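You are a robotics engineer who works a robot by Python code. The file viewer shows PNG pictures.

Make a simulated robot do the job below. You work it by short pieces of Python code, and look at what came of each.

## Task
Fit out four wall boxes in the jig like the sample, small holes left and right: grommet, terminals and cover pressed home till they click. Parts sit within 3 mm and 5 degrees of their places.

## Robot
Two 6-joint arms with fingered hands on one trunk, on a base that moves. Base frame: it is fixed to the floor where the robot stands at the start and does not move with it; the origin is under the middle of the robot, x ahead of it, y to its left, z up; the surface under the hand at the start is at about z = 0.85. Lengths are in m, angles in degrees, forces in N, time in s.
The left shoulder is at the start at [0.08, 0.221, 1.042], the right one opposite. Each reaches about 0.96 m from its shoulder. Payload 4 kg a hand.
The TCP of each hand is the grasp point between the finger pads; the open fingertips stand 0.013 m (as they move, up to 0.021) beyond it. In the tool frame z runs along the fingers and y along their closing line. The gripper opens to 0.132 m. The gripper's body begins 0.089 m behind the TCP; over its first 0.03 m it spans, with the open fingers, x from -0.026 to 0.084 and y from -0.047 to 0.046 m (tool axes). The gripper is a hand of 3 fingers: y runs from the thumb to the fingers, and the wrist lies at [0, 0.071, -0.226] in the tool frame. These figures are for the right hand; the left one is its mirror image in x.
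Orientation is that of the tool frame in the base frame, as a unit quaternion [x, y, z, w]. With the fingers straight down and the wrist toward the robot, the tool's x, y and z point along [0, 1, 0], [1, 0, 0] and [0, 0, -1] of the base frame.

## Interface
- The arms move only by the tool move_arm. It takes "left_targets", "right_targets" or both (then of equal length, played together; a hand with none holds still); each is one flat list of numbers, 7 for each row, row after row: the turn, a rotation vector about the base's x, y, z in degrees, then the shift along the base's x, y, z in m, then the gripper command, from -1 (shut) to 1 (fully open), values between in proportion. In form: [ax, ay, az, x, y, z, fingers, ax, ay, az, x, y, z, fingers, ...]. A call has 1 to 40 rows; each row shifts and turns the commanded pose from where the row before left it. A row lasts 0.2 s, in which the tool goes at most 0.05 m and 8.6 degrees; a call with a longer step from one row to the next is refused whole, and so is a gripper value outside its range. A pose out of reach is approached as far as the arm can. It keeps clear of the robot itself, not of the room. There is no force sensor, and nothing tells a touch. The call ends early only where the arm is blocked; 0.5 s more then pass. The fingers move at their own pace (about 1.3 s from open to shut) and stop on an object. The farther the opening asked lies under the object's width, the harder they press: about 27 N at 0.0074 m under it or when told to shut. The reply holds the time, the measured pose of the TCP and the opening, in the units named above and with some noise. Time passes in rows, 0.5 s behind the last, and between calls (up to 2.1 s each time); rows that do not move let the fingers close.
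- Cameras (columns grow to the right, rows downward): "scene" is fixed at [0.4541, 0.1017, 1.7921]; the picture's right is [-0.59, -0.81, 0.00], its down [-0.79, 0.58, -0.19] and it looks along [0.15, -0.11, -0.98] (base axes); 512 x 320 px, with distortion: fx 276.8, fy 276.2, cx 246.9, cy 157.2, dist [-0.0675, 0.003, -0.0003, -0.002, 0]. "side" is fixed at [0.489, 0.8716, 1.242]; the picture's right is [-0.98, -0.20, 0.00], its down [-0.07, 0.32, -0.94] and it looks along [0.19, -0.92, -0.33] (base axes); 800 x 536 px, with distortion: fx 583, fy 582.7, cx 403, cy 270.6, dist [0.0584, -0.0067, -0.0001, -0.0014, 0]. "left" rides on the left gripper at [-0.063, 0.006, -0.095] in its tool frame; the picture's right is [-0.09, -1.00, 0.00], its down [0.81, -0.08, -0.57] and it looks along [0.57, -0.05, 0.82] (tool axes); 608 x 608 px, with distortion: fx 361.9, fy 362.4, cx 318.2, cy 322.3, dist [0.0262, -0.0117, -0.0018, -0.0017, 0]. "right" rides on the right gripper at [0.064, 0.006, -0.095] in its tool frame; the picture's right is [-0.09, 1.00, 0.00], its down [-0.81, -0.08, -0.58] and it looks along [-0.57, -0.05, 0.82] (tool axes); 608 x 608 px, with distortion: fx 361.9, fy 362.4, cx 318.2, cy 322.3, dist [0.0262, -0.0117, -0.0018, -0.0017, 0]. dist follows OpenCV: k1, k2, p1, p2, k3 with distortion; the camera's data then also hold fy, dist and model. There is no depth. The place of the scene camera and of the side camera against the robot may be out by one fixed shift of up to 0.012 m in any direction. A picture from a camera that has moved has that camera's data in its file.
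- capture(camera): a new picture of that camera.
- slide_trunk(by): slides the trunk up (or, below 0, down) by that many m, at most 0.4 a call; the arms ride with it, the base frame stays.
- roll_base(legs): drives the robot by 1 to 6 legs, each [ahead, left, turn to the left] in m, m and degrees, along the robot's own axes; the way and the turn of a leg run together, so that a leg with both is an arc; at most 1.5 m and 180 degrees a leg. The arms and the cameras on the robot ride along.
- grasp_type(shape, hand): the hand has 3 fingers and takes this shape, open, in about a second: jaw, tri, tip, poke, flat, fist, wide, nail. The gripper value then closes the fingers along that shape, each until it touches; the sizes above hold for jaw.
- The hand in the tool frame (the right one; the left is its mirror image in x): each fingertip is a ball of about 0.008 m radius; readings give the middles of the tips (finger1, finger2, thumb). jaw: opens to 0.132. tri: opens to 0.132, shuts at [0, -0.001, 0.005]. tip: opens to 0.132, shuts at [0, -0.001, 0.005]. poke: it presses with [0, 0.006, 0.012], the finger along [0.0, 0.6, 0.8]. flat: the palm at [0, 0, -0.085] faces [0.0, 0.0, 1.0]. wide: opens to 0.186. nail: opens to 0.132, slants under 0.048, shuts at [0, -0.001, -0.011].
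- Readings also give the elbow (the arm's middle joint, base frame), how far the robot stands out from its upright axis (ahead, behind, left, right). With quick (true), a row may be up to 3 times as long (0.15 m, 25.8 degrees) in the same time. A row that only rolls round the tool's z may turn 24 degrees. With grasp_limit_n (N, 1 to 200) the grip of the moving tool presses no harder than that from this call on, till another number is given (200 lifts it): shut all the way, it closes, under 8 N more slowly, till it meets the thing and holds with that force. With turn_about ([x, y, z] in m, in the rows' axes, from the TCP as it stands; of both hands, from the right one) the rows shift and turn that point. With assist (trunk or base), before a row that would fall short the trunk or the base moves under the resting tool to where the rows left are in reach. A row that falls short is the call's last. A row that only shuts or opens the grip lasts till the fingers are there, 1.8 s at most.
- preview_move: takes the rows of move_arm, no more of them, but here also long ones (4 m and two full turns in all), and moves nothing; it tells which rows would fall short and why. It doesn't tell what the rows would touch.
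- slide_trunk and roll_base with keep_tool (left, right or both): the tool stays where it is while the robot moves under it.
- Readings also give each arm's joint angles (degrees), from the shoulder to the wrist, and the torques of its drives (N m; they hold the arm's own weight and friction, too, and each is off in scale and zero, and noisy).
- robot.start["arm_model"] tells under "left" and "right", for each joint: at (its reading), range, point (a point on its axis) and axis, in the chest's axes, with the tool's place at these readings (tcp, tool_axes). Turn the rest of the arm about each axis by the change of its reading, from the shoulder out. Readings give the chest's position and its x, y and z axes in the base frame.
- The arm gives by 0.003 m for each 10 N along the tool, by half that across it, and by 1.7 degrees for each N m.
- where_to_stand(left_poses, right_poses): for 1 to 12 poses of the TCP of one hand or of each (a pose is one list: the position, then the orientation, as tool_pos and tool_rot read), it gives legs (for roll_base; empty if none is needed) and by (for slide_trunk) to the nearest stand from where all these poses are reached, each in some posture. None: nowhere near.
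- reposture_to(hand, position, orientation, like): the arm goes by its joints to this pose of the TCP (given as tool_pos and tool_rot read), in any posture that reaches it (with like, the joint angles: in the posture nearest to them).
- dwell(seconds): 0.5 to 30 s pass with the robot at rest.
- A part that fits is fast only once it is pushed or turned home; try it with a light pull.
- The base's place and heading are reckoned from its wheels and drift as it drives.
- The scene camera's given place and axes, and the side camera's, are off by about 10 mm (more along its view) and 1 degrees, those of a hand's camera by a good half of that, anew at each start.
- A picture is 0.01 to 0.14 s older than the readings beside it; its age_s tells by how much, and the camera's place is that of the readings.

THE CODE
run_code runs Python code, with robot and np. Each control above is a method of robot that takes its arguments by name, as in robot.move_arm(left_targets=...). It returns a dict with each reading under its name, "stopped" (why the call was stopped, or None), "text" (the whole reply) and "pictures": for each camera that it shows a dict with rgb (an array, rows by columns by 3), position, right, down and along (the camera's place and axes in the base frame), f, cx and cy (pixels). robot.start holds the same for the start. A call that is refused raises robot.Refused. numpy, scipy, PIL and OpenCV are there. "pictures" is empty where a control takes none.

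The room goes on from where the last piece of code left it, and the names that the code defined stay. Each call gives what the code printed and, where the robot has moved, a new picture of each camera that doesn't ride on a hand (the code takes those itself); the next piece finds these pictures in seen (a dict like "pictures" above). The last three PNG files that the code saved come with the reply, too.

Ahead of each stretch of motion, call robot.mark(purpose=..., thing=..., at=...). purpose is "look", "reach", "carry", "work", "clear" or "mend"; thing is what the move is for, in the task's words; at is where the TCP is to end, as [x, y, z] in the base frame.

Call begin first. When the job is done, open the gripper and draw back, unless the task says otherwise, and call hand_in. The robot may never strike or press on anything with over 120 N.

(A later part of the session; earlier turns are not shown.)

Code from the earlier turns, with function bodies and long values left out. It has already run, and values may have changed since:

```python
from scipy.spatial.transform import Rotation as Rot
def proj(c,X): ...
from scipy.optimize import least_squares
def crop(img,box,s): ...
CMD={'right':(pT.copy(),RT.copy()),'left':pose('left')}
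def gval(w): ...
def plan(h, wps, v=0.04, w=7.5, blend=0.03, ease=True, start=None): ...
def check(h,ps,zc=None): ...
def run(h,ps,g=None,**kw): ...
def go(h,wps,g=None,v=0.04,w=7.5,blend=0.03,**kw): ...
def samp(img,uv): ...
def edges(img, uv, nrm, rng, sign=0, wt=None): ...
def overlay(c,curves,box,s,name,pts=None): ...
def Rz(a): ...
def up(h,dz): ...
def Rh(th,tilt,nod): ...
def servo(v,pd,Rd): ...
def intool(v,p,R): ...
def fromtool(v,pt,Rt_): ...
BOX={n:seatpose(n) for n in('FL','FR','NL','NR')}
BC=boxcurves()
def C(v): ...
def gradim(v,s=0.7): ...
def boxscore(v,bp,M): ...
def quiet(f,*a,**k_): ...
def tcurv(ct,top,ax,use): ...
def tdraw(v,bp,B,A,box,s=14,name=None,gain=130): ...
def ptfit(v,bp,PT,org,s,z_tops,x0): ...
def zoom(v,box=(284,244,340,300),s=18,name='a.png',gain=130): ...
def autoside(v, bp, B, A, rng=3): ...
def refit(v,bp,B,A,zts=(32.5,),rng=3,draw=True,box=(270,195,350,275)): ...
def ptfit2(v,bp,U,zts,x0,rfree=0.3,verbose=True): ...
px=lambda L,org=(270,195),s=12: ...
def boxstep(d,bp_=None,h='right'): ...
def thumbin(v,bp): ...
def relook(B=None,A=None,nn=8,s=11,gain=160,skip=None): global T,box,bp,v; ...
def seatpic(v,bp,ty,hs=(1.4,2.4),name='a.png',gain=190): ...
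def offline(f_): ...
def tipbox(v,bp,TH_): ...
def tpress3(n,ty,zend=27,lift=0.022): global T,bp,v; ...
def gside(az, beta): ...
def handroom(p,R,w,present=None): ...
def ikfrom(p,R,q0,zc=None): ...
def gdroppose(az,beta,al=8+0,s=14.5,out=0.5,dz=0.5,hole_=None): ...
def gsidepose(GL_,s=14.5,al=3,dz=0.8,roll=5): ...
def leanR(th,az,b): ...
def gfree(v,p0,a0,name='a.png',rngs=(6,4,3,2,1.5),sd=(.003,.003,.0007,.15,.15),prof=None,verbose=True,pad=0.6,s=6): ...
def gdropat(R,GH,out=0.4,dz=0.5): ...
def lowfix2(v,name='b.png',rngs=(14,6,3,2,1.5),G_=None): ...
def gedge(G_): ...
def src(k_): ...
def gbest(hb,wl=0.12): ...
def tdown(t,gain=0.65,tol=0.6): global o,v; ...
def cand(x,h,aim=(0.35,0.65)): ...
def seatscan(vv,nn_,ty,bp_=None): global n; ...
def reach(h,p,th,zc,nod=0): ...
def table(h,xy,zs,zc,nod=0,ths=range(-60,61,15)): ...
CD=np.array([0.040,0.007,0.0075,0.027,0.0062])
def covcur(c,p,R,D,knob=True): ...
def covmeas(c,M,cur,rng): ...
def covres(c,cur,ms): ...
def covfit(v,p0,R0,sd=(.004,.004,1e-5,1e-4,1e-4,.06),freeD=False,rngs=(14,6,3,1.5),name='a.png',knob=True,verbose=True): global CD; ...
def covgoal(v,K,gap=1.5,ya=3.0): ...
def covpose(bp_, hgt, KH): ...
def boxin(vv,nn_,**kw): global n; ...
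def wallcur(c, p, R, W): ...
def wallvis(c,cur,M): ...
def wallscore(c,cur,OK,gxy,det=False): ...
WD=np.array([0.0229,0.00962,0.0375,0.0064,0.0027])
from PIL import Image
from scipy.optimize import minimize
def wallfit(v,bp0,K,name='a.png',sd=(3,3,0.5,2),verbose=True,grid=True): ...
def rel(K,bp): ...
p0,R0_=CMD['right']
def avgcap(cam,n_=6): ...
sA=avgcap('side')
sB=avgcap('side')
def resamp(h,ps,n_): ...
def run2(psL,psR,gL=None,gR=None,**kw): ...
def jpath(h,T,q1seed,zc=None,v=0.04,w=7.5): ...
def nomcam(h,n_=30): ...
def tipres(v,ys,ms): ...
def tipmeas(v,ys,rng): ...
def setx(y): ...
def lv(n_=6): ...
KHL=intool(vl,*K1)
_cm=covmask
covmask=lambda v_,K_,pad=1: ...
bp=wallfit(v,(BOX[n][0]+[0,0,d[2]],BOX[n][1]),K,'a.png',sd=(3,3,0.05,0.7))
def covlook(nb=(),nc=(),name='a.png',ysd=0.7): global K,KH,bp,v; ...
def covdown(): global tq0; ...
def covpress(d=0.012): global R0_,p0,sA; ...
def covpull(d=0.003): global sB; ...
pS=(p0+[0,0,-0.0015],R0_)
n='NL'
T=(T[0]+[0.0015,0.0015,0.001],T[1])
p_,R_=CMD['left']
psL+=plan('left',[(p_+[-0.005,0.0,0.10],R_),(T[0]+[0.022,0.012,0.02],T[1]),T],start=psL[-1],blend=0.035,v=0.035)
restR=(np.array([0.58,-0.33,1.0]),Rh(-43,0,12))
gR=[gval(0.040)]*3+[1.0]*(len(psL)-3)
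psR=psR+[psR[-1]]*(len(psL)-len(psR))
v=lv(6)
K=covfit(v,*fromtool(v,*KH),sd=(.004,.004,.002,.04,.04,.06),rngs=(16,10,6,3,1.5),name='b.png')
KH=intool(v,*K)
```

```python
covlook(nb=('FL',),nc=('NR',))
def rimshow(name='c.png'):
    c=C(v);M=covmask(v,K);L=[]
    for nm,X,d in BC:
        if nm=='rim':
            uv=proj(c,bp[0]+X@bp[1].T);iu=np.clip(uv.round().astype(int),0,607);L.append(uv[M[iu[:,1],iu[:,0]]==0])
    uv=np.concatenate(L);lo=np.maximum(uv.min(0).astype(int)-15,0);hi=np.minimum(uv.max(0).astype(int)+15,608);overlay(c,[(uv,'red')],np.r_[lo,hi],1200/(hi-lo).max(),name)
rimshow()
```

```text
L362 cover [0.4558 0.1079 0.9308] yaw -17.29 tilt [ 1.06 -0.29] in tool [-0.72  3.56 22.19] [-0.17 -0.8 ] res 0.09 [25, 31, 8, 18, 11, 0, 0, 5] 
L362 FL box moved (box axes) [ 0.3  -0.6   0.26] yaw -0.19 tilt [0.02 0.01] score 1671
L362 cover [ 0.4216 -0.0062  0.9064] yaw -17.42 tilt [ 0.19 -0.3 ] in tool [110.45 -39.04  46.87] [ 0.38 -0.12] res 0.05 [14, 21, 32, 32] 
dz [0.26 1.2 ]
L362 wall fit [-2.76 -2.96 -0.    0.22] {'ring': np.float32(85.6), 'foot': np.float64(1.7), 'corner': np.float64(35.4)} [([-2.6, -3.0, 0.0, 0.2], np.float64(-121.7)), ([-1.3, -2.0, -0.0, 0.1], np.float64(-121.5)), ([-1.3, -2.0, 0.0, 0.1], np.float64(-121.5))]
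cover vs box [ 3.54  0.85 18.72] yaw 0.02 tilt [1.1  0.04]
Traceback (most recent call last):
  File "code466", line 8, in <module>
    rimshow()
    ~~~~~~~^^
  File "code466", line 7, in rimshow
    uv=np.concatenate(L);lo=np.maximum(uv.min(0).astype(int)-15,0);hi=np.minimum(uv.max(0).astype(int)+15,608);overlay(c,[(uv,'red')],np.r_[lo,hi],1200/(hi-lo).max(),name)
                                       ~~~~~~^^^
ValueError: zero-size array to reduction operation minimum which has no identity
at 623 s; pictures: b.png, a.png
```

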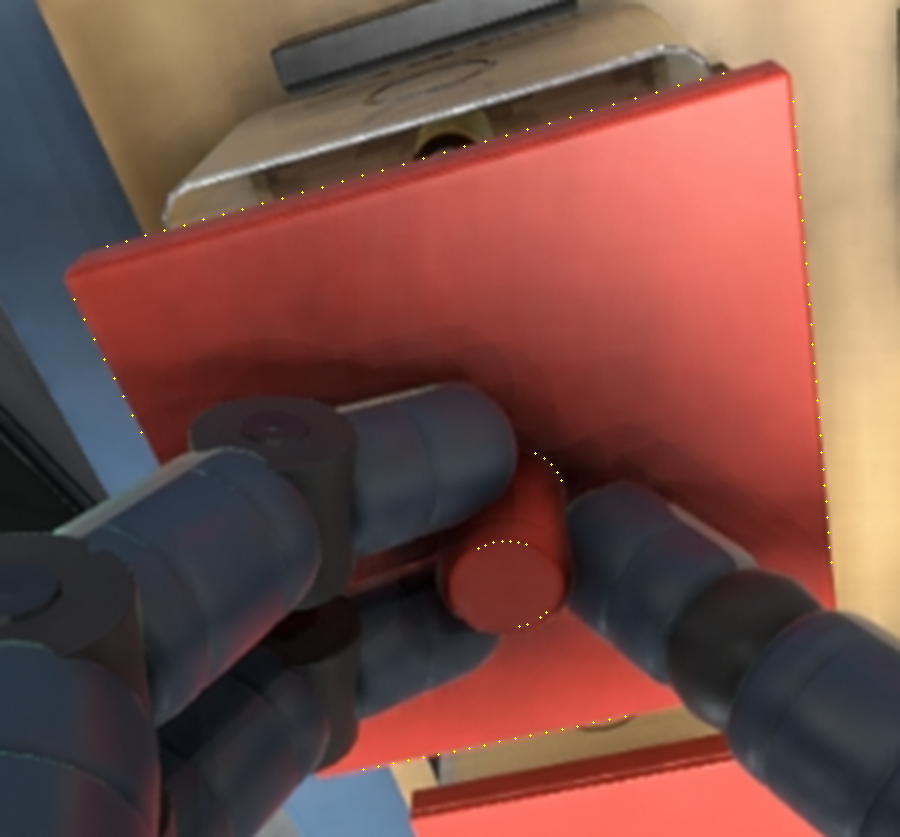

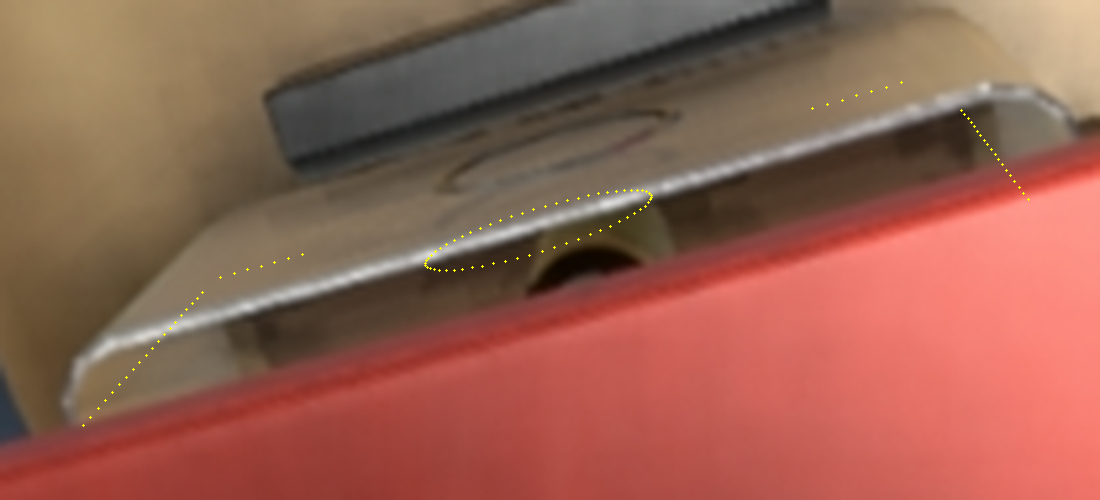

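```python
for nm,X,d in BC: print(nm,X.shape,X[0],X[-1])
def rimpts():
    a=0.0370;r=0.0059;out=[]
    for k in range(4):
        s=np.linspace(-(a-r),a-r,24,endpoint=False);P=np.c_[np.full(24,a),s];an=np.radians(np.linspace(0,90,8,endpoint=False));P=np.r_[P,np.c_[a-r+r*np.cos(an),a-r+r*np.sin(an)]]
        out.append(np.c_[P,np.full(len(P),0.049)]@Rz(90*k).T)
    return np.concatenate(out)
RP=rimpts()
def rimscore(c,bp_,ok):
    uv=proj(c,bp_[0]+RP@bp_[1].T);tn=np.roll(uv,-1,0)-np.roll(uv,1,0);nr=np.c_[tn[:,1],-tn[:,0]];nr/=np.linalg.norm(nr,axis=1,keepdims=True);uv=np.clip(uv[ok],5,602);nr=nr[ok]
    if not ok.any(): return 0.
    g=(samp(c['rgb'],uv)-0.5*(samp(c['rgb'],uv+2.5*nr)+samp(c['rgb'],uv-2.5*nr))).mean(1);return float(np.log1p(np.maximum(g,0)/8).sum()*1.5)
def wallfit(v,bp0,K,name='a.png',sd=(3,3,0.5,2),verbose=True,span=6):
    c=C(v);M=_cm(v,K,1);g=gradim(v)
    mk=lambda x:(bp0[0]+bp0[1]@x[:3]/1000,bp0[1]@Rz(x[3]))
    def vis(x):
        b=mk(x);cur=wallcur(c,*b,WD);return [q[0] for q in cur],wallvis(c,cur,M),wallvis(c,[('r',b[0]+RP@b[1].T,0)],_cm(v,K,3) if 0 else M)[0]
    def f(x,Vs=None):
        nc_,OK,okr=Vs or vis(x);b=mk(x);cur=wallcur(c,*b,WD)
        if [q[0] for q in cur]!=nc_: return 1e3
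        return -wallscore(c,cur,OK,g)-rimscore(c,b,okr)+0.5*np.sum((x/np.array(sd))**2)
    st=[np.array([a,b,0,0.]) for a in np.arange(-4,4.1,.5) for b in np.arange(-span,span+.1,.33)]
    st=sorted(st,key=f)[:6];rs=[]
    for x in st:
        Vs=vis(x);rs.append(minimize(f,x,args=(Vs,),method='Nelder-Mead',options=dict(initial_simplex=x+np.vstack([np.zeros(4),np.eye(4)*0.3]),xatol=.01,fatol=.01)))
    rs=sorted(rs,key=lambda r:r.fun);x=rs[0].x;b=mk(x);cur=wallcur(c,*b,WD);_,OK,okr=vis(x)
    if verbose: print(v,'wall fit',x.round(2),{k:round(float(s_),1) for k,s_ in wallscore(c,cur,OK,g,True).items()},'rim %.1f'%rimscore(c,b,okr),[(r.x.round(1).tolist(),round(float(r.fun),1)) for r in rs[1:4]])
    if name:
        uv=np.concatenate([proj(c,X)[ok] for (nm,X,d),ok in zip(cur,OK)]);ur=proj(c,b[0]+RP@b[1].T)[okr];al=np.r_[uv,ur];lo=np.maximum(al.min(0).astype(int)-15,0);hi=np.minimum(al.max(0).astype(int)+15,608)
        overlay(c,[(uv,'yellow'),(ur,'red')],np.r_[lo,hi],1200/(hi-lo).max(),name)
    return b
bp=wallfit(v,(BOX[n][0]+[0,0,0.0005],BOX[n][1]),K,'a.png',sd=(4,4,2,1));rel(K,bp)
bp=wallfit(v,(BOX[n][0]+[0,0,0.0005],BOX[n][1]),K,'b.png',sd=(4,4,.05,1));rel(K,bp)
```

```text
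hC (48, 3) [0.0099 0.     0.    ] [ 0.0098 -0.0013  0.    ]
hL (20, 3) [0.0028 0.025  0.    ] [0.0026 0.0241 0.    ]
hR (20, 3) [ 0.0028 -0.025   0.    ] [ 0.0026 -0.0259  0.    ]
lF (16, 3) [0.0343 0.     0.049 ] [ 0.0342 -0.0007  0.049 ]
lN (16, 3) [-0.0305  0.      0.049 ] [-0.0306 -0.0007  0.049 ]
rim (24, 3) [ 0.037  -0.031   0.0491] [0.037  0.031  0.0491]
rim (24, 3) [0.031  0.037  0.0491] [-0.031   0.037   0.0491]
rim (24, 3) [-0.037   0.031   0.0491] [-0.037  -0.031   0.0491]
rim (24, 3) [-0.031  -0.037   0.0491] [ 0.031  -0.037   0.0491]
L362 wall fit [ 0.19  2.19 -0.34  0.45] {'ring': 70.7, 'foot': 13.6, 'corner': 53.4} rim 116.8 [([0.2, 2.2, -0.3, 0.5], -252.8), ([0.2, 2.2, -0.3, 0.5], -252.8), ([0.2, 2.2, -0.3, 0.5], -252.8)]
cover vs box [ 0.55 -4.29 19.29] yaw -0.21 tilt [1.1  0.04]
L362 wall fit [ 0.21  2.22 -0.    0.46] {'ring': 70.4, 'foot': 13.6, 'corner': 54.4} rim 115.7 [([0.2, 2.2, -0.0, 0.5], -252.5), ([0.2, 2.2, -0.0, 0.5], -252.5), ([0.2, 2.2, -0.0, 0.5], -252.5)]
cover vs box [ 0.53 -4.32 18.95] yaw -0.22 tilt [1.1  0.04]
at 623 s; pictures: a.png, b.png
```

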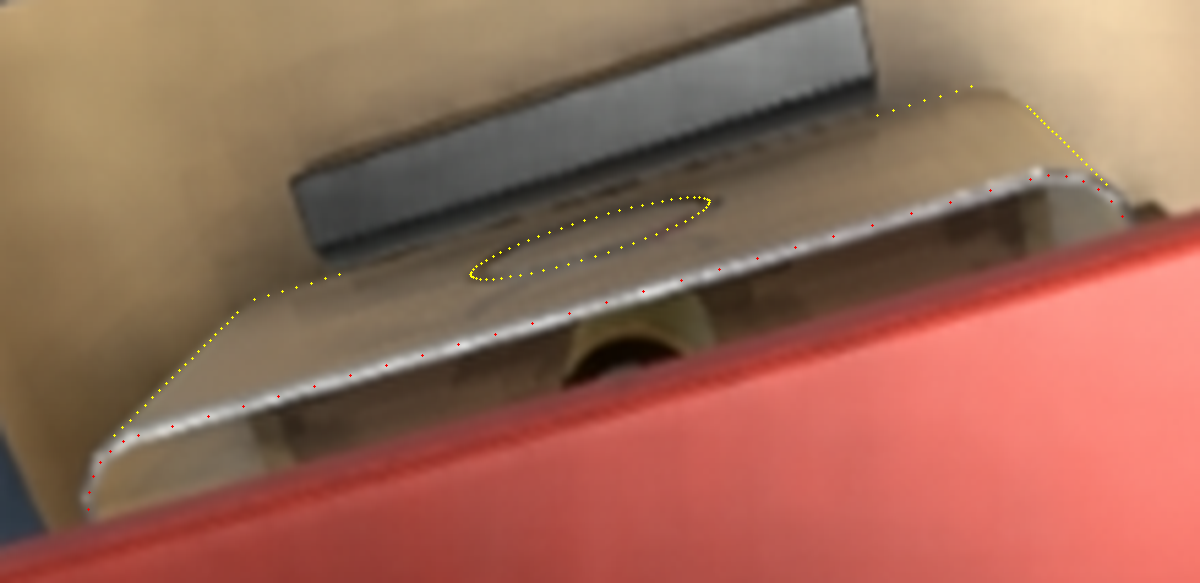

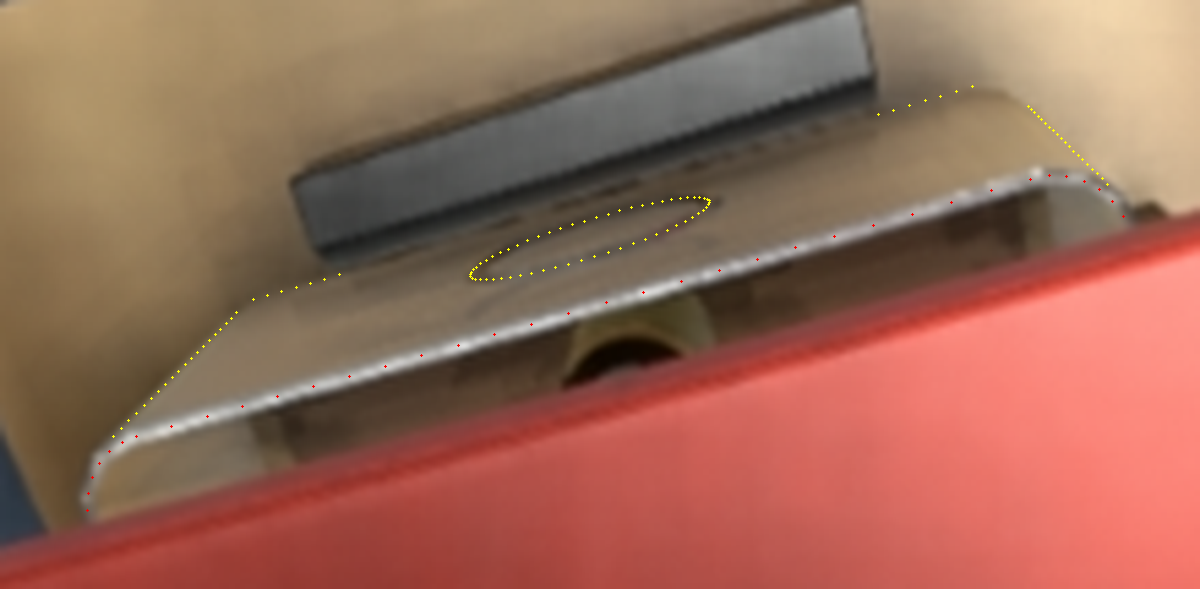

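```python
BOX['NL']=(np.r_[bp[0][:2],0.8623],bp[1])
T=servo(v,*covpose(bp,3.5,KH));print(T[0]-CMD['left'][0])
robot.mark(purpose='carry',thing='cover',at=T[0].tolist())
go('left',[T],v=0.01)
covlook(nb=('FL',),nc=('NR',))
```

```text
[ 0.0004  0.0044 -0.0154]
ik err 0.0000 min [ -12.    6.  134.   17. -104.  163.] max [ -11.    8.  134.   17. -101.  164.]
stopped: None | t 623.9 | left [0.4591, 0.1117, 0.9371] [-0.442, 0.897, -0.002, 0.003] open 0.0069 q [-11.7, 5.4, 0.0, 134.1, 16.6, -101.3, 162.9] chest [0.0025, -0.0003, 1.2984]
   meas-cmd mm [-0.9 -1.4 -2. ] deg [ 0.15  0.24 -0.13] tq [0.62, 8.57, -0.97, 5.24, 0.06, 0.67, 0.03]
L363 cover [0.455  0.1137 0.9162] yaw -17.26 tilt [ 0.01 -0.26] in tool [-0.71  3.57 22.11] [-0.02 -0.63] res 0.09 [24, 30, 8, 18, 12, 0, 0, 5] 
L363 FL box moved (box axes) [-1.07  1.11  2.09] yaw 0.10 tilt [0.01 0.01] score 1139
L363 cover [ 0.4204 -0.0067  0.9061] yaw -17.24 tilt [0.24 0.05] in tool [115.89 -42.24  32.09] [-0.41 -0.63] res 0.04 [0, 25, 32, 29] 
dz [2.09 0.87]
L363 wall fit [-0.76  0.75 -0.   -0.13] {'ring': 83.5, 'foot': 25.1, 'corner': 29.0} rim 0.0 [([-0.8, 0.8, 0.0, -0.1], -146.6), ([-0.8, 0.7, -0.0, -0.1], -144.3), ([-0.8, 0.7, 0.0, -0.1], -133.1)]
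cover vs box [-1.16  0.24  3.4 ] yaw -0.05 tilt [ 0.08 -0.25]
at 624 s; pictures: scene, side, b.png, a.png
```

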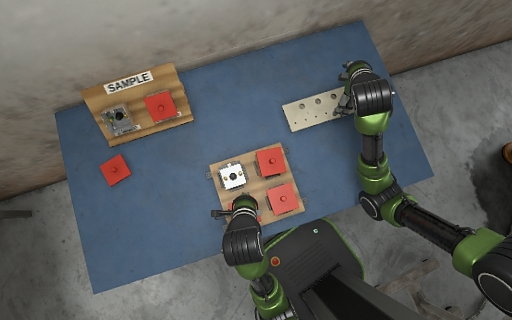

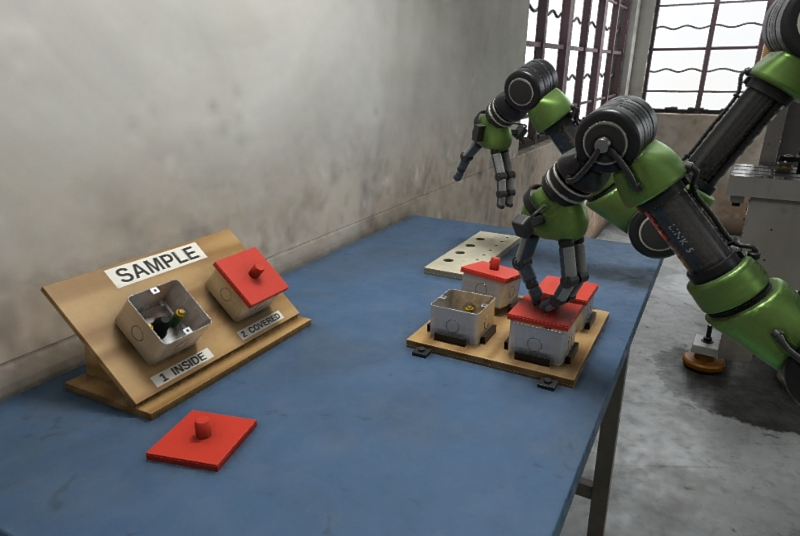

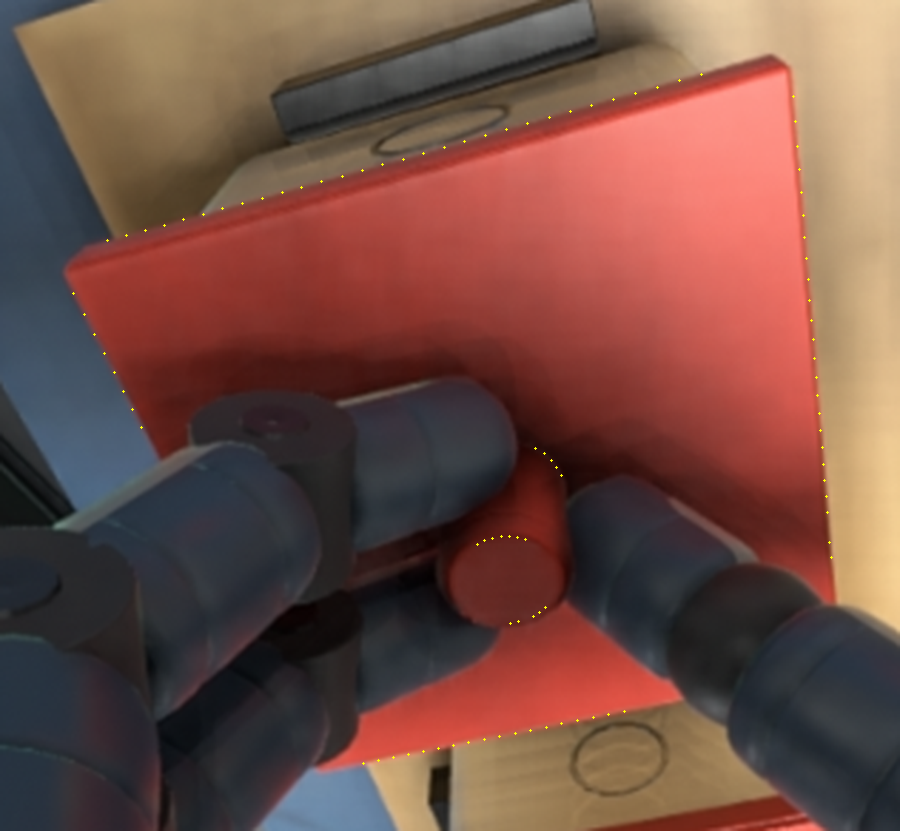

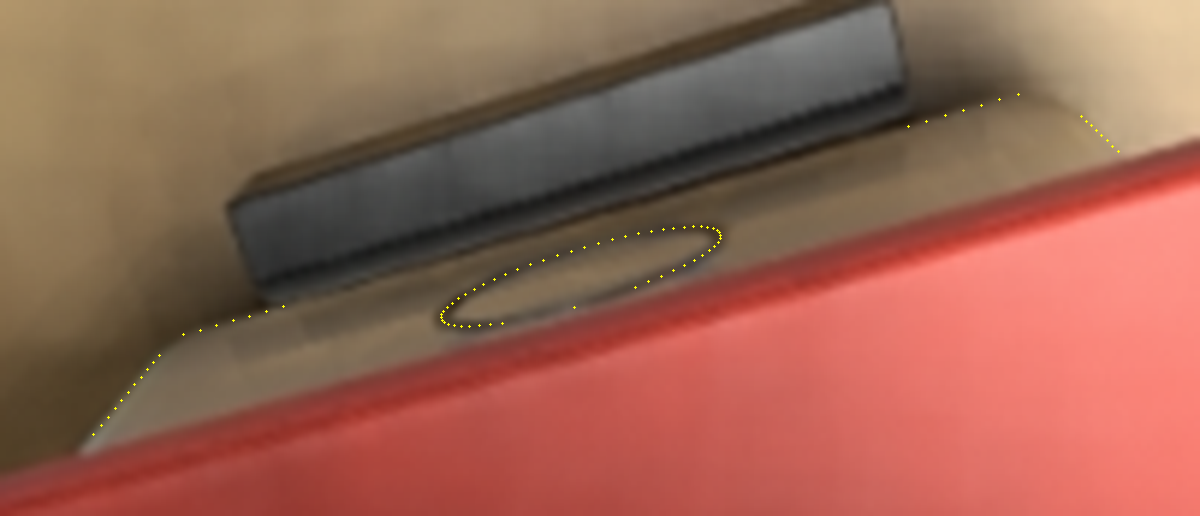

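```python
covdown()
covlook(nb=('FL',),nc=('NR',))
```

```text
[ 0.001  -0.0005 -0.0084]
ik err 0.0000 min [ -11.    5.  133.   17. -101.  162.] max [-11.   6. 133.  17. -99. 163.]
stopped: None | t 625.3 | left [0.4587, 0.1113, 0.9305] [-0.442, 0.897, -0.008, 0.002] open 0.0069 q [-11.3, 4.4, 0.0, 133.4, 17.3, -99.5, 162.6] chest [0.0025, -0.0003, 1.2984]
   meas-cmd mm [-2.3 -1.4 -0.3] deg [-0.26  0.04 -0.19] tq [1.02, 8.09, -0.41, 5.46, 0.13, 0.61, 0.06]
F [ 1.1 -1.1 -0.4]
L364 cover [0.4571 0.1122 0.9077] yaw -17.35 tilt [-0.07  0.57] in tool [-0.68  3.59 22.1 ] [-0.1  -0.57] res 0.12 [25, 30, 9, 18, 8, 0, 0, 4] 
L364 FL box moved (box axes) [ 0.82 -0.75 -0.  ] yaw 0.03 tilt [0. 0.] score 930
L364 cover [ 0.4212 -0.0073  0.9056] yaw -17.40 tilt [0.22 0.04] in tool [115.86 -41.01  25.58] [ 0.14 -1.12] res 0.04 [0, 27, 32, 25] 
dz [-0.    0.35]
L364 wall fit [ 3.17  4.8  -0.01 -0.07] {'ring': 62.5, 'foot': 7.9, 'corner': 19.4} rim 3.3 [([3.1, 4.8, -0.0, -0.1], -113.9), ([0.3, 0.1, 0.0, -0.1], -109.4), ([-0.4, 4.9, -0.0, 0.2], -107.4)]
cover vs box [-2.72 -4.57 -3.78] yaw -0.21 tilt [-0.23  0.52]
at 625 s; pictures: scene, side, b.png, a.png
```

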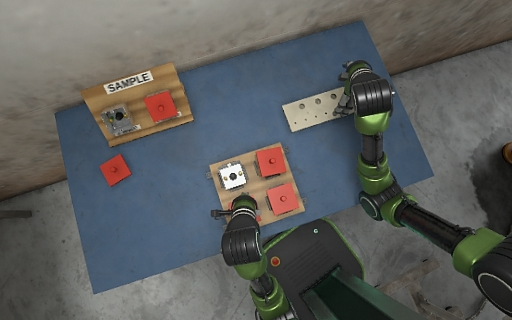

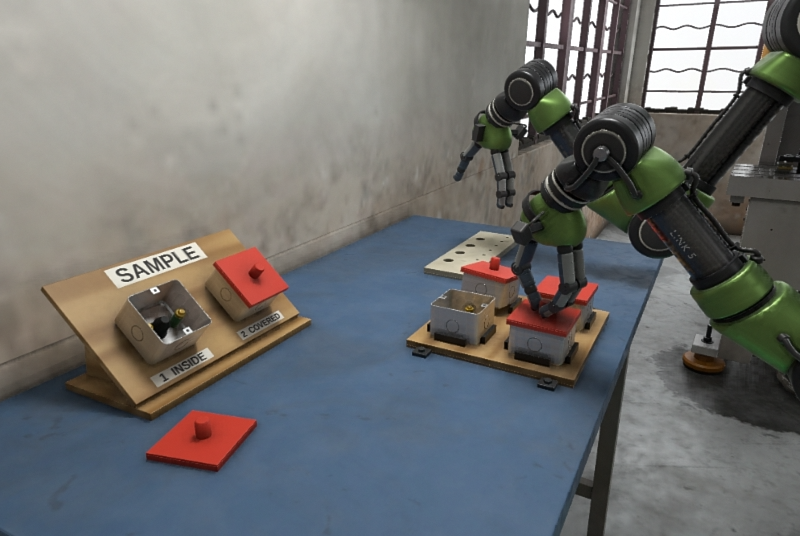

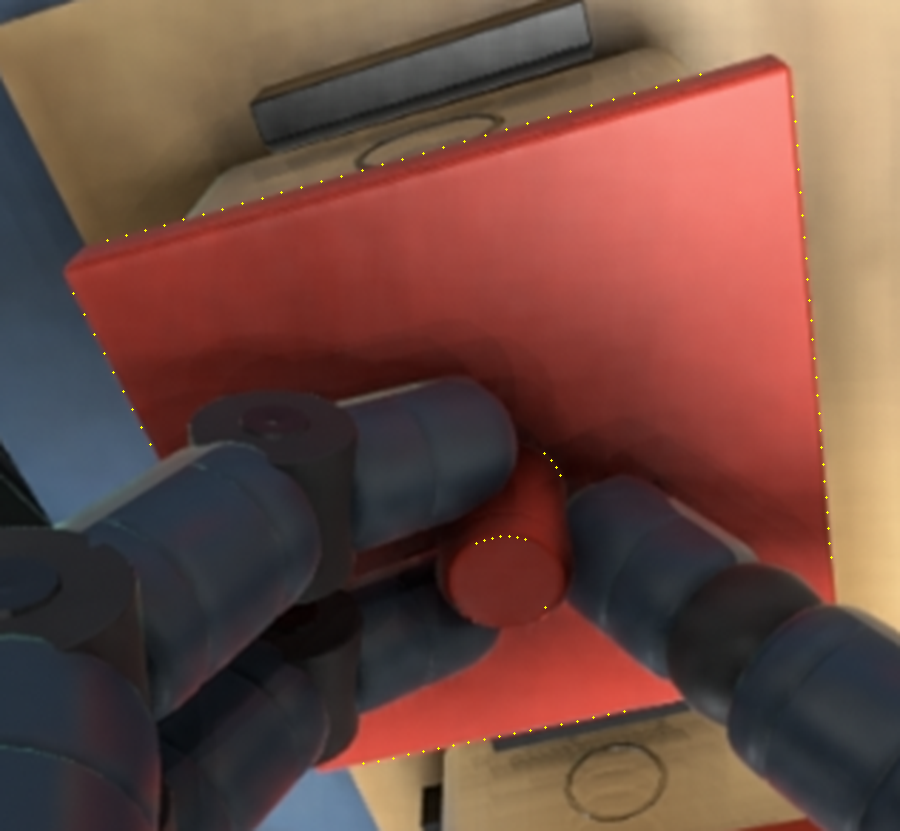

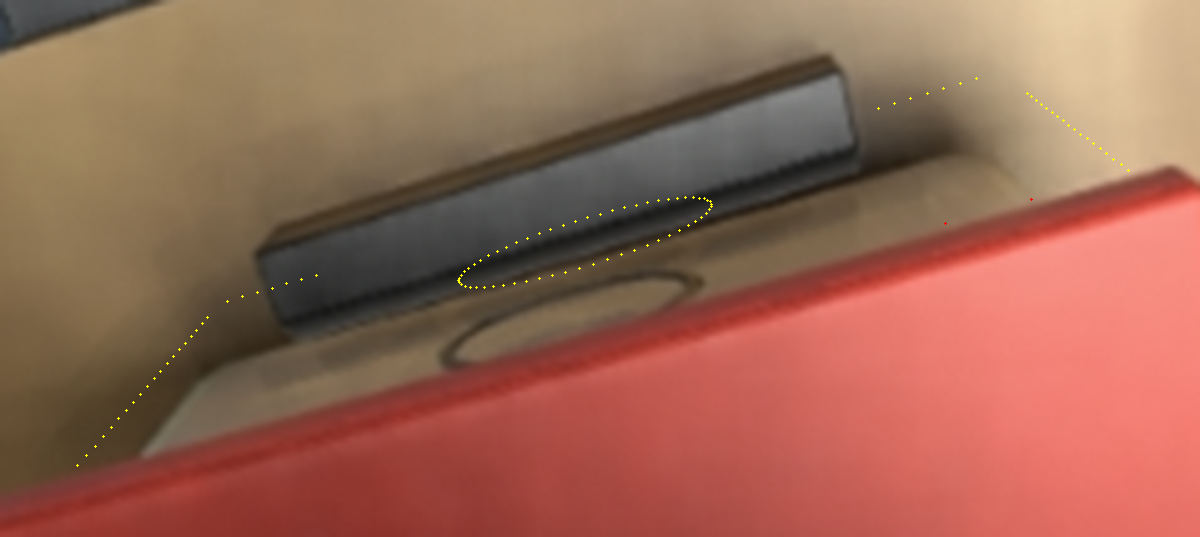

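```python
bp=wallfit(v,(BOX[n][0]+[0,0,0.0008],BOX[n][1]),K,'a.png',sd=(2,2,1.5,.7),span=2);rel(K,bp)
```

```text
L364 wall fit [ 0.48  0.36  0.81 -0.05] {'ring': 58.3, 'foot': 26.6, 'corner': 20.5} rim 0.0 [([0.4, 0.2, 0.1, -0.1], -108.5), ([0.4, 0.2, 0.1, -0.1], -108.5), ([0.4, 0.3, 0.3, -0.1], -107.7)]
cover vs box [-0.04 -0.13 -5.21] yaw -0.23 tilt [-0.23  0.52]
at 625 s; pictures: a.png
```

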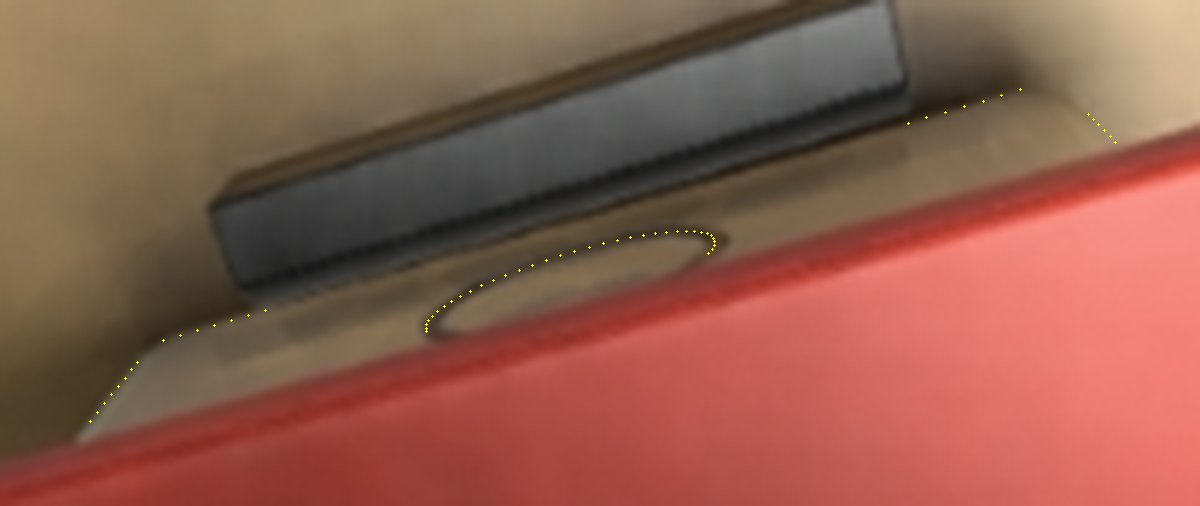

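```python
covpress(0.013)
v=lv(6);K=covfit(v,*fromtool(v,*KH),sd=(.002,.002,.002,.03,.03,.03),rngs=(8,5,3,1.5),name=None);KH=intool(v,*K)
covpull(0.003)
v=lv(6);K=covfit(v,*fromtool(v,*KH),sd=(.002,.002,.002,.03,.03,.03),rngs=(8,5,3,1.5),name='b.png');KH=intool(v,*K)
```

```text
ik err 0.0000 min [-11.   3. 132.  17. -99. 162.] max [-11.   4. 133.  17. -97. 162.]
stopped: None | t 626.5 | left [0.4596, 0.1095, 0.9288] [-0.442, 0.897, -0.009, 0.007] open 0.0088 q [-11.4, 4.0, 0.0, 132.9, 16.9, -98.3, 162.2] chest [-0.0007, 0.0004, 1.299]
   meas-cmd mm [-1.4 -3.2 11. ] deg [-0.11 -0.52 -0.18] tq [0.09, 1.35, -0.65, -3.06, -0.45, -0.66, 0.01]
F [-4.6  2.4 24.1]
L365 cover [0.4587 0.1118 0.9057] yaw -17.28 tilt [ 0.08 -0.07] in tool [-0.67  4.2  21.18] [-0.22 -1.34] res 0.11 [25, 30, 9, 19, 12, 0, 0, 3] 
ik err 0.0000 min [ -11.    4.  132.   17. -100.  162.] max [-11.   5. 133.  17. -98. 163.]
stopped: None | t 627.7 | left [0.4581, 0.1112, 0.9327] [-0.443, 0.897, -0.006, 0.002] open 0.0086 q [-11.5, 4.7, 0.0, 133.5, 16.9, -100.0, 162.7] chest [0.0032, 0.0011, 1.2987]
   meas-cmd mm [-2.9 -1.5 -1.1] deg [-0.05  0.15 -0.08] tq [0.22, 9.82, -0.13, 5.81, 0.12, 0.65, 0.14]
F [-0.3  0.9 -2.3]
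L366 cover [0.4553 0.1125 0.9087] yaw -16.84 tilt [-1.28  1.2 ] in tool [-0.7   3.46 21.91] [-0.06  1.01] res 0.12 [25, 28, 9, 18, 12, 0, 0, 4]
at 628 s; pictures: scene, side, c.png, b.png
```

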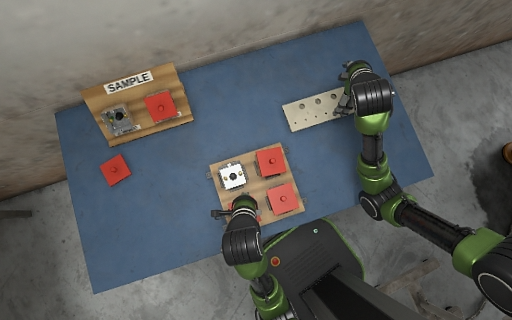

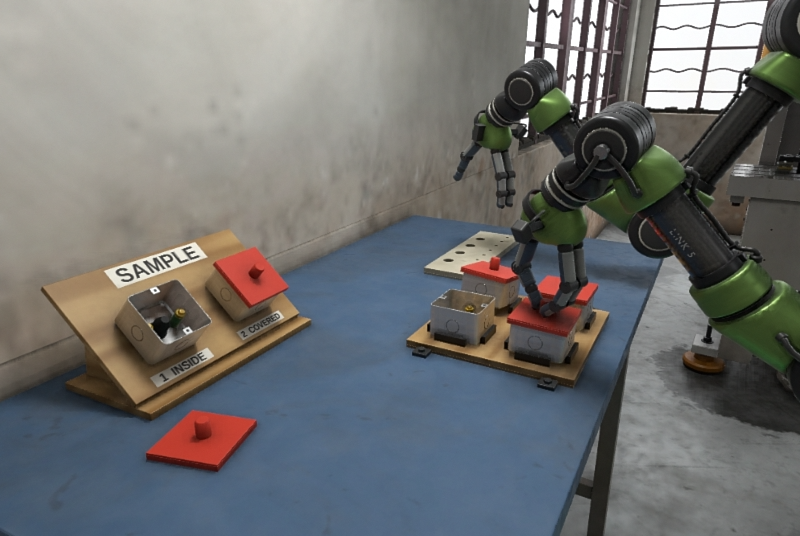

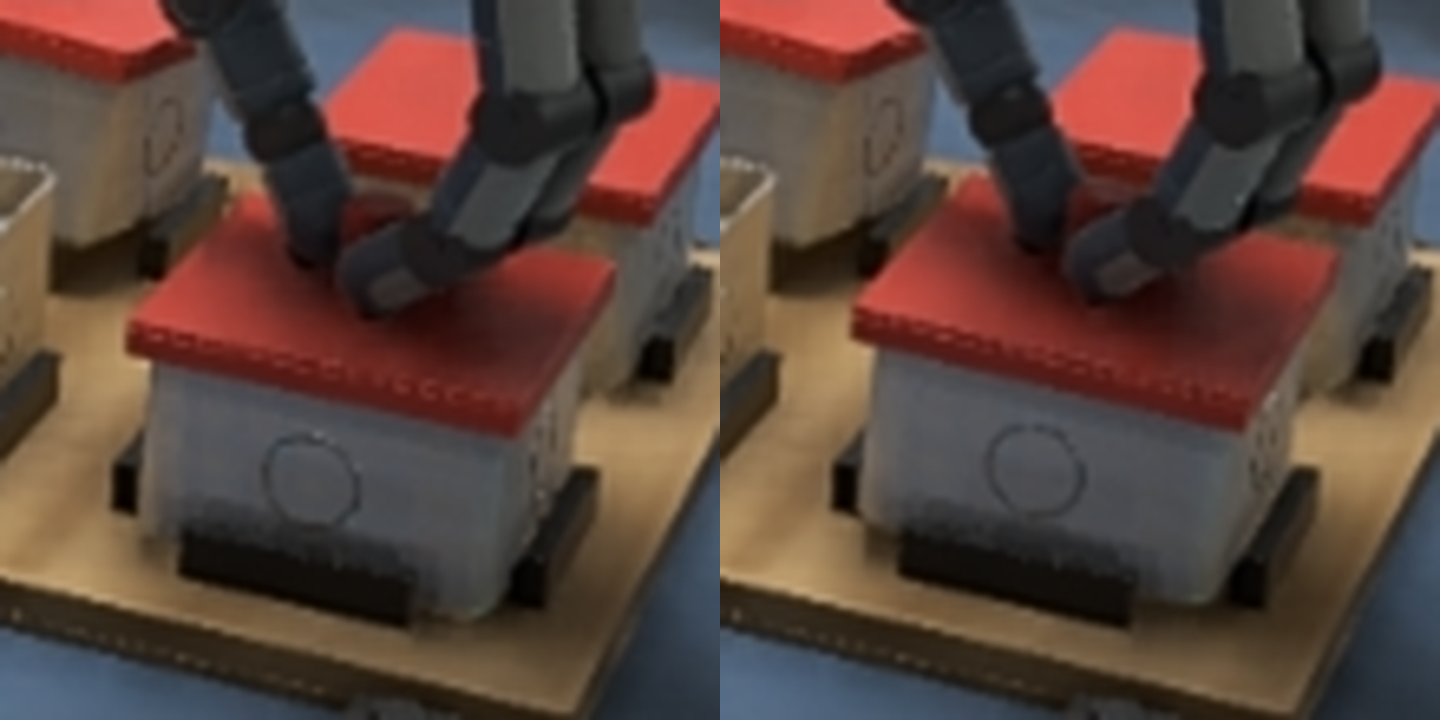

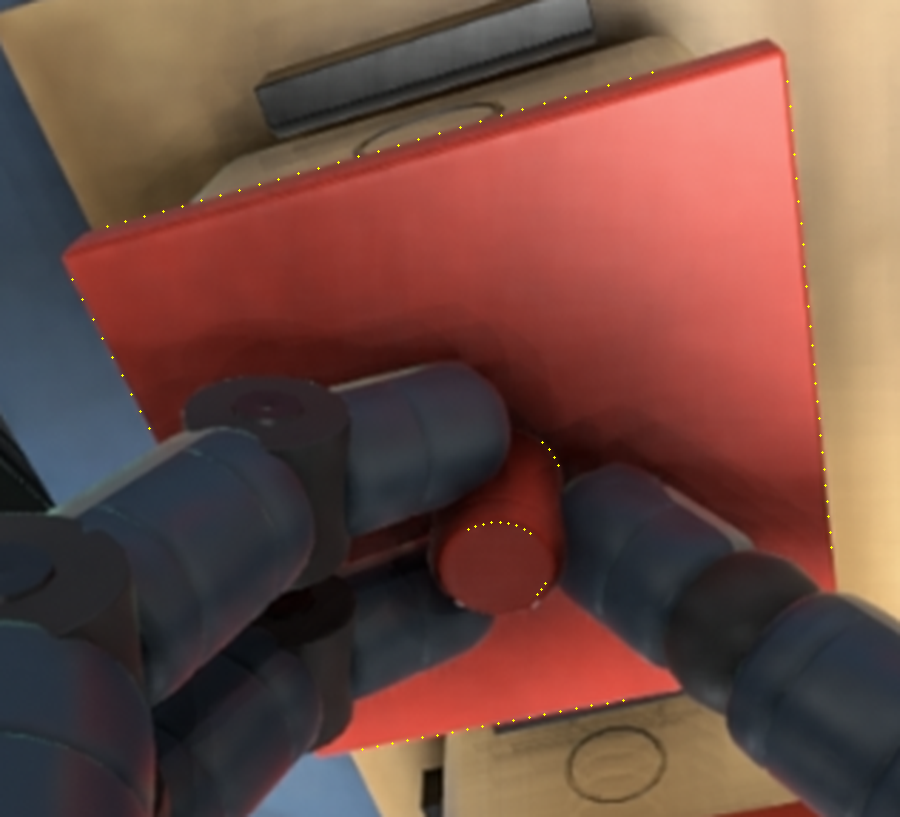

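```python
u=proj(C('D'),(BOX['FR'][0]+[0,0,0.035])[None])[0].round().astype(int);w=45
crop(sB,np.r_[u-w,u+w],8).save('a.png')
for vv in ('L361','L362','L363'):
    for q in ('FR','NR'):
        Kq=covfit(vv,BOX[q][0]+[0,0,0.0429],BOX[q][1],sd=(.003,.003,.003,.02,.02,.02),rngs=(8,5,3,1.5),name=None,knob=True)
```

```text
L361 cover [ 0.5359 -0.0442  0.9073] yaw -16.69 tilt [-4.71  3.98] in tool [  70.85 -152.79   45.4 ] [-0.03  6.37] res 0.13 [0, 0, 0, 3, 5, 8, 0, 3] 
L361 cover [ 0.4214 -0.0065  0.9062] yaw -17.29 tilt [ 0.13 -0.17] in tool [110.74 -39.05  47.13] [0.32 0.  ] res 0.07 [14, 21, 32, 32, 26, 10, 10, 0] 
L362 cover [ 0.5369 -0.0437  0.9084] yaw -16.66 tilt [-7.58  3.62] in tool [  69.83 -153.23   44.27] [2.01 8.43] res 0.23 [0, 0, 0, 3, 7, 8, 0, 3] 
L362 cover [ 0.4215 -0.0064  0.9063] yaw -17.29 tilt [ 0.12 -0.18] in tool [110.65 -39.03  47.04] [0.32 0.01] res 0.07 [14, 21, 32, 32, 25, 10, 10, 0] 
L363 cover [ 0.5347 -0.0442  0.9089] yaw -16.76 tilt [-0.3   0.21] in tool [  75.93 -155.69   30.4 ] [-0.21 -0.1 ] res 0.27 [0, 0, 0, 2, 0, 3, 0, 0] 
L363 cover [ 0.4207 -0.0063  0.9064] yaw -17.32 tilt [ 0.31 -0.1 ] in tool [115.38 -42.23  31.75] [-0.33 -0.77] res 0.05 [0, 25, 32, 29, 22, 10, 10, 0]
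at 628 s; pictures: a.png
```

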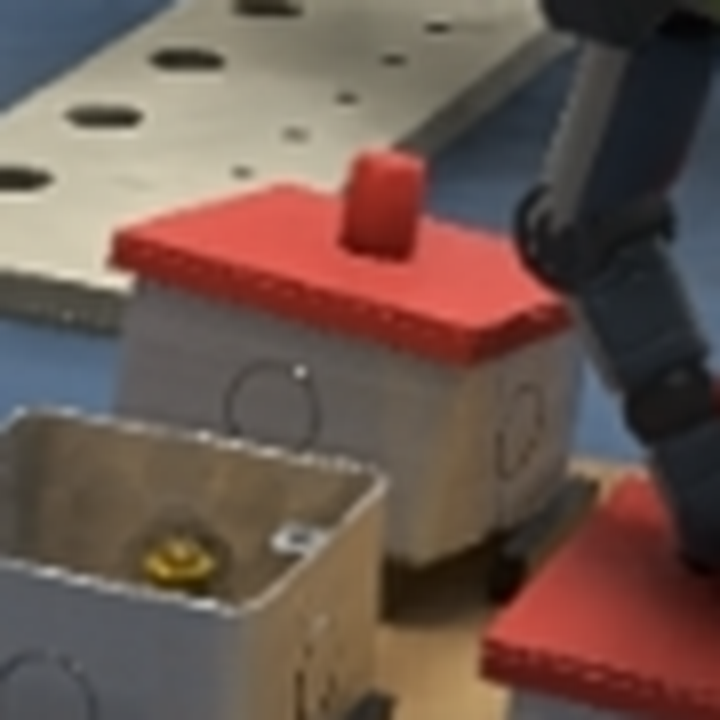

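```python
cS=dict(C('S'));cS['rgb']=avgcap('scene',8);cD=dict(C('D'));cD['rgb']=sB
def covfit_multi(cams,p0_,R0__,sd=(.01,.01,.01,.2,.2,.05),rngs=(5,3,2,1.5),masks=None):
    x=np.zeros(6);S=np.array(sd);mk=lambda y:(p0_+y[:3],Rot.from_rotvec(y[3:6]).as_matrix()@R0__)
    for rng in rngs:
        MS=[]
        for i,c in enumerate(cams):
            H,W=c['rgb'].shape[:2];ms=[]
            for nm,X,d in covcur(c,*mk(x),CD,False):
                uv=proj(c,X);tn=np.gradient(uv,axis=0);nr=np.c_[tn[:,1],-tn[:,0]];nr/=np.linalg.norm(nr,axis=1,keepdims=True);nr*=np.sign(np.sum(nr*(proj(c,X+1e-4*d)-uv),1))[:,None]
                ok=(uv>10).all(1)&(uv[:,0]<W-10)&(uv[:,1]<H-10);uvc=np.clip(uv,10,[W-10,H-10]);E,s=edges(c['rgb'],uvc,nr,rng,0,[-1,1,0]);ok&=s>8
                ms.append((E,nr,ok,1))
            MS.append(ms)
        rr=least_squares(lambda y:np.r_[np.concatenate([covres(c,covcur(c,*mk(y),CD,False),ms) for c,ms in zip(cams,MS)]),0.3*y/S],x,loss='cauchy',f_scale=0.4,x_scale=S);x=rr.x
    p,R=mk(x);print('cover',p.round(4),'yaw %.2f'%np.degrees(np.arctan2(R[1,0],R[0,0])),'tilt',np.degrees(R[:2,2]).round(2),'res %.2f'%np.median(np.abs(rr.fun[:-6])),[[int(m[2].sum()) for m in ms] for ms in MS]);return p,R
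def covdraw(c,Kk,s,w,name=None):
    uv=np.concatenate([proj(c,X) for nm,X,d in covcur(c,*Kk,CD,True)]);u=uv.mean(0).round().astype(int);return overlay(c,[(uv,'yellow')],np.r_[u-w,u+w],s,name)
Rt0=Rot.from_rotvec(BOX['FR'][1]@np.radians([9,-3,0])).as_matrix()@BOX['FR'][1]
KF=covfit_multi([cS,cD],BOX['FR'][0]+BOX['FR'][1]@[-0.002,-0.004,0.05],Rt0)
KN=covfit_multi([cS,cD],BOX['NR'][0]+[0,0,0.0429],BOX['NR'][1])
im=Image.new('RGB',(1440,720));im.paste(covdraw(cS,KF,12,30),(0,0));im.paste(covdraw(cD,KF,8,45),(720,0));im.save('a.png')
print('floor centre (box axes)',BOX['FR'][1].T@(KF[0]-KF[1]@[0,0,0.0429]-BOX['FR'][0])*1000,np.degrees(BOX['FR'][1].T@KF[1][:,2]),'NR',BOX['NR'][1].T@(KN[0]-[0,0,0.0429]-BOX['NR'][0])*1000)
```

```text
cover [ 0.5338 -0.0435  0.914 ] yaw -23.14 tilt [-5.49 -6.85] res 0.06 [[32, 32, 32, 32], [32, 32, 21, 16]]
cover [ 0.4197 -0.0048  0.9097] yaw -17.19 tilt [ 3.91 -3.1 ] res 0.13 [[32, 32, 32, 32], [25, 6, 32, 9]]
floor centre (box axes) [2.0204 5.6096 9.309 ] [-3.2968 -8.1342 56.6195] NR [-1.0419  3.1229  4.4366]
at 628 s; pictures: a.png
```

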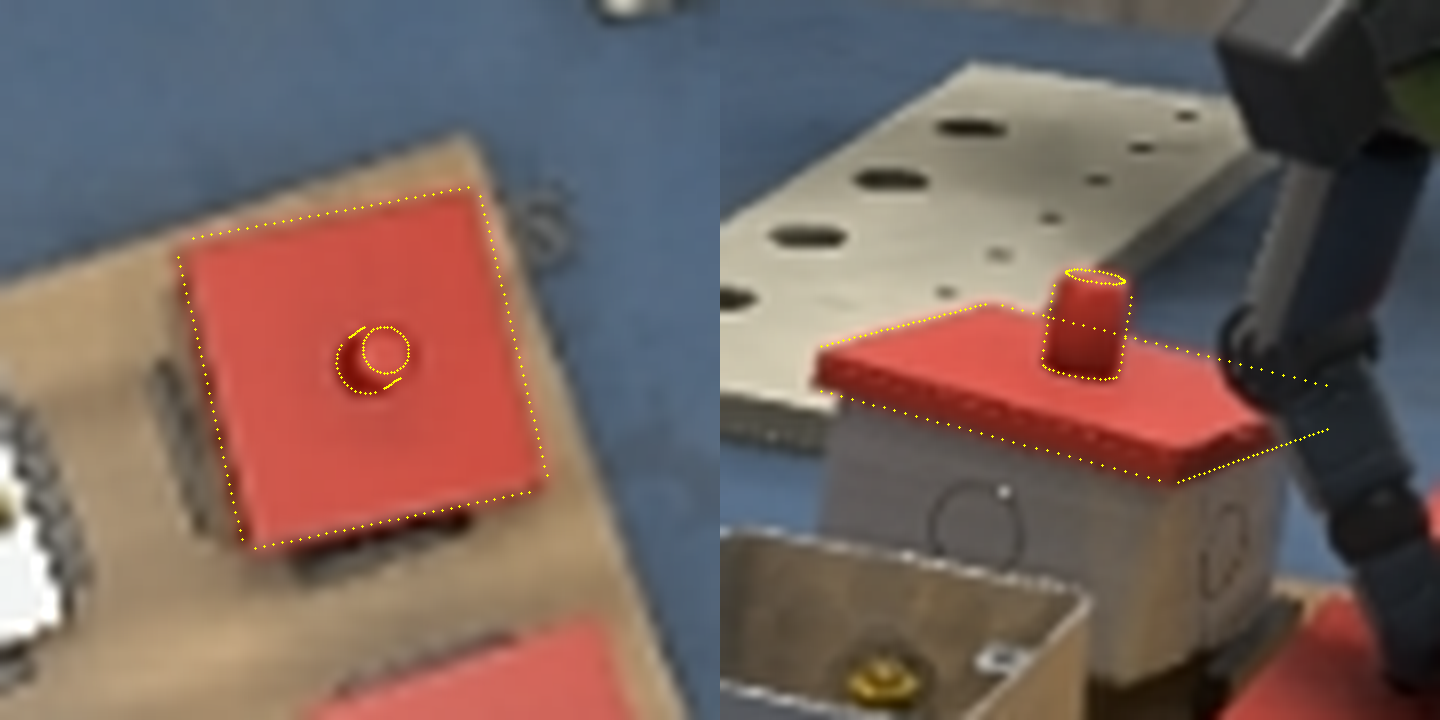

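```python
pS=(p0+[0,0,-0.002],R0_)
robot.mark(purpose='clear',thing='cover',at=pS[0].tolist())
run('left',[pS,pS,pS,pS],[-1,-1,-1,gval(0.040)])
v=lv(6);K=covfit(v,BOX['NL'][0]+[0,0,0.0429],BOX['NL'][1],sd=(.003,.003,.003,.03,.03,.03),rngs=(10,5,3,1.5),name='b.png')
sC=avgcap('side');u=proj(C('D'),(BOX['NL'][0]+[0,0,0.035])[None])[0].round().astype(int)
im=Image.new('RGB',(1440,720))
for i,s_ in enumerate((sA,sC)): im.paste(crop(s_,np.r_[u-55,u+55],360/55),(720*i,0))
im.save('c.png')
```

```text
stopped: None | t 629.9 | left [0.4601, 0.1105, 0.9286] [-0.442, 0.897, -0.004, 0.002] open 0.0472 q [-11.5, 4.4, 0.0, 133.1, 16.9, -99.5, 162.5] chest [0.003, 0.0009, 1.2989]
   meas-cmd mm [-0.9 -2.2 -0.2] deg [ 0.15  0.25 -0.18] tq [0.64, 7.94, -0.16, 4.4, 0.02, 0.39, 0.14]
L367 cover [0.4571 0.1136 0.9066] yaw -17.01 tilt [0.09 0.04] in tool [-0.91  3.62 22.14] [-0.   -0.55] res 0.08 [20, 30, 12, 28, 30, 2, 0, 0]
at 630 s; pictures: scene, side, b.png, c.png
```

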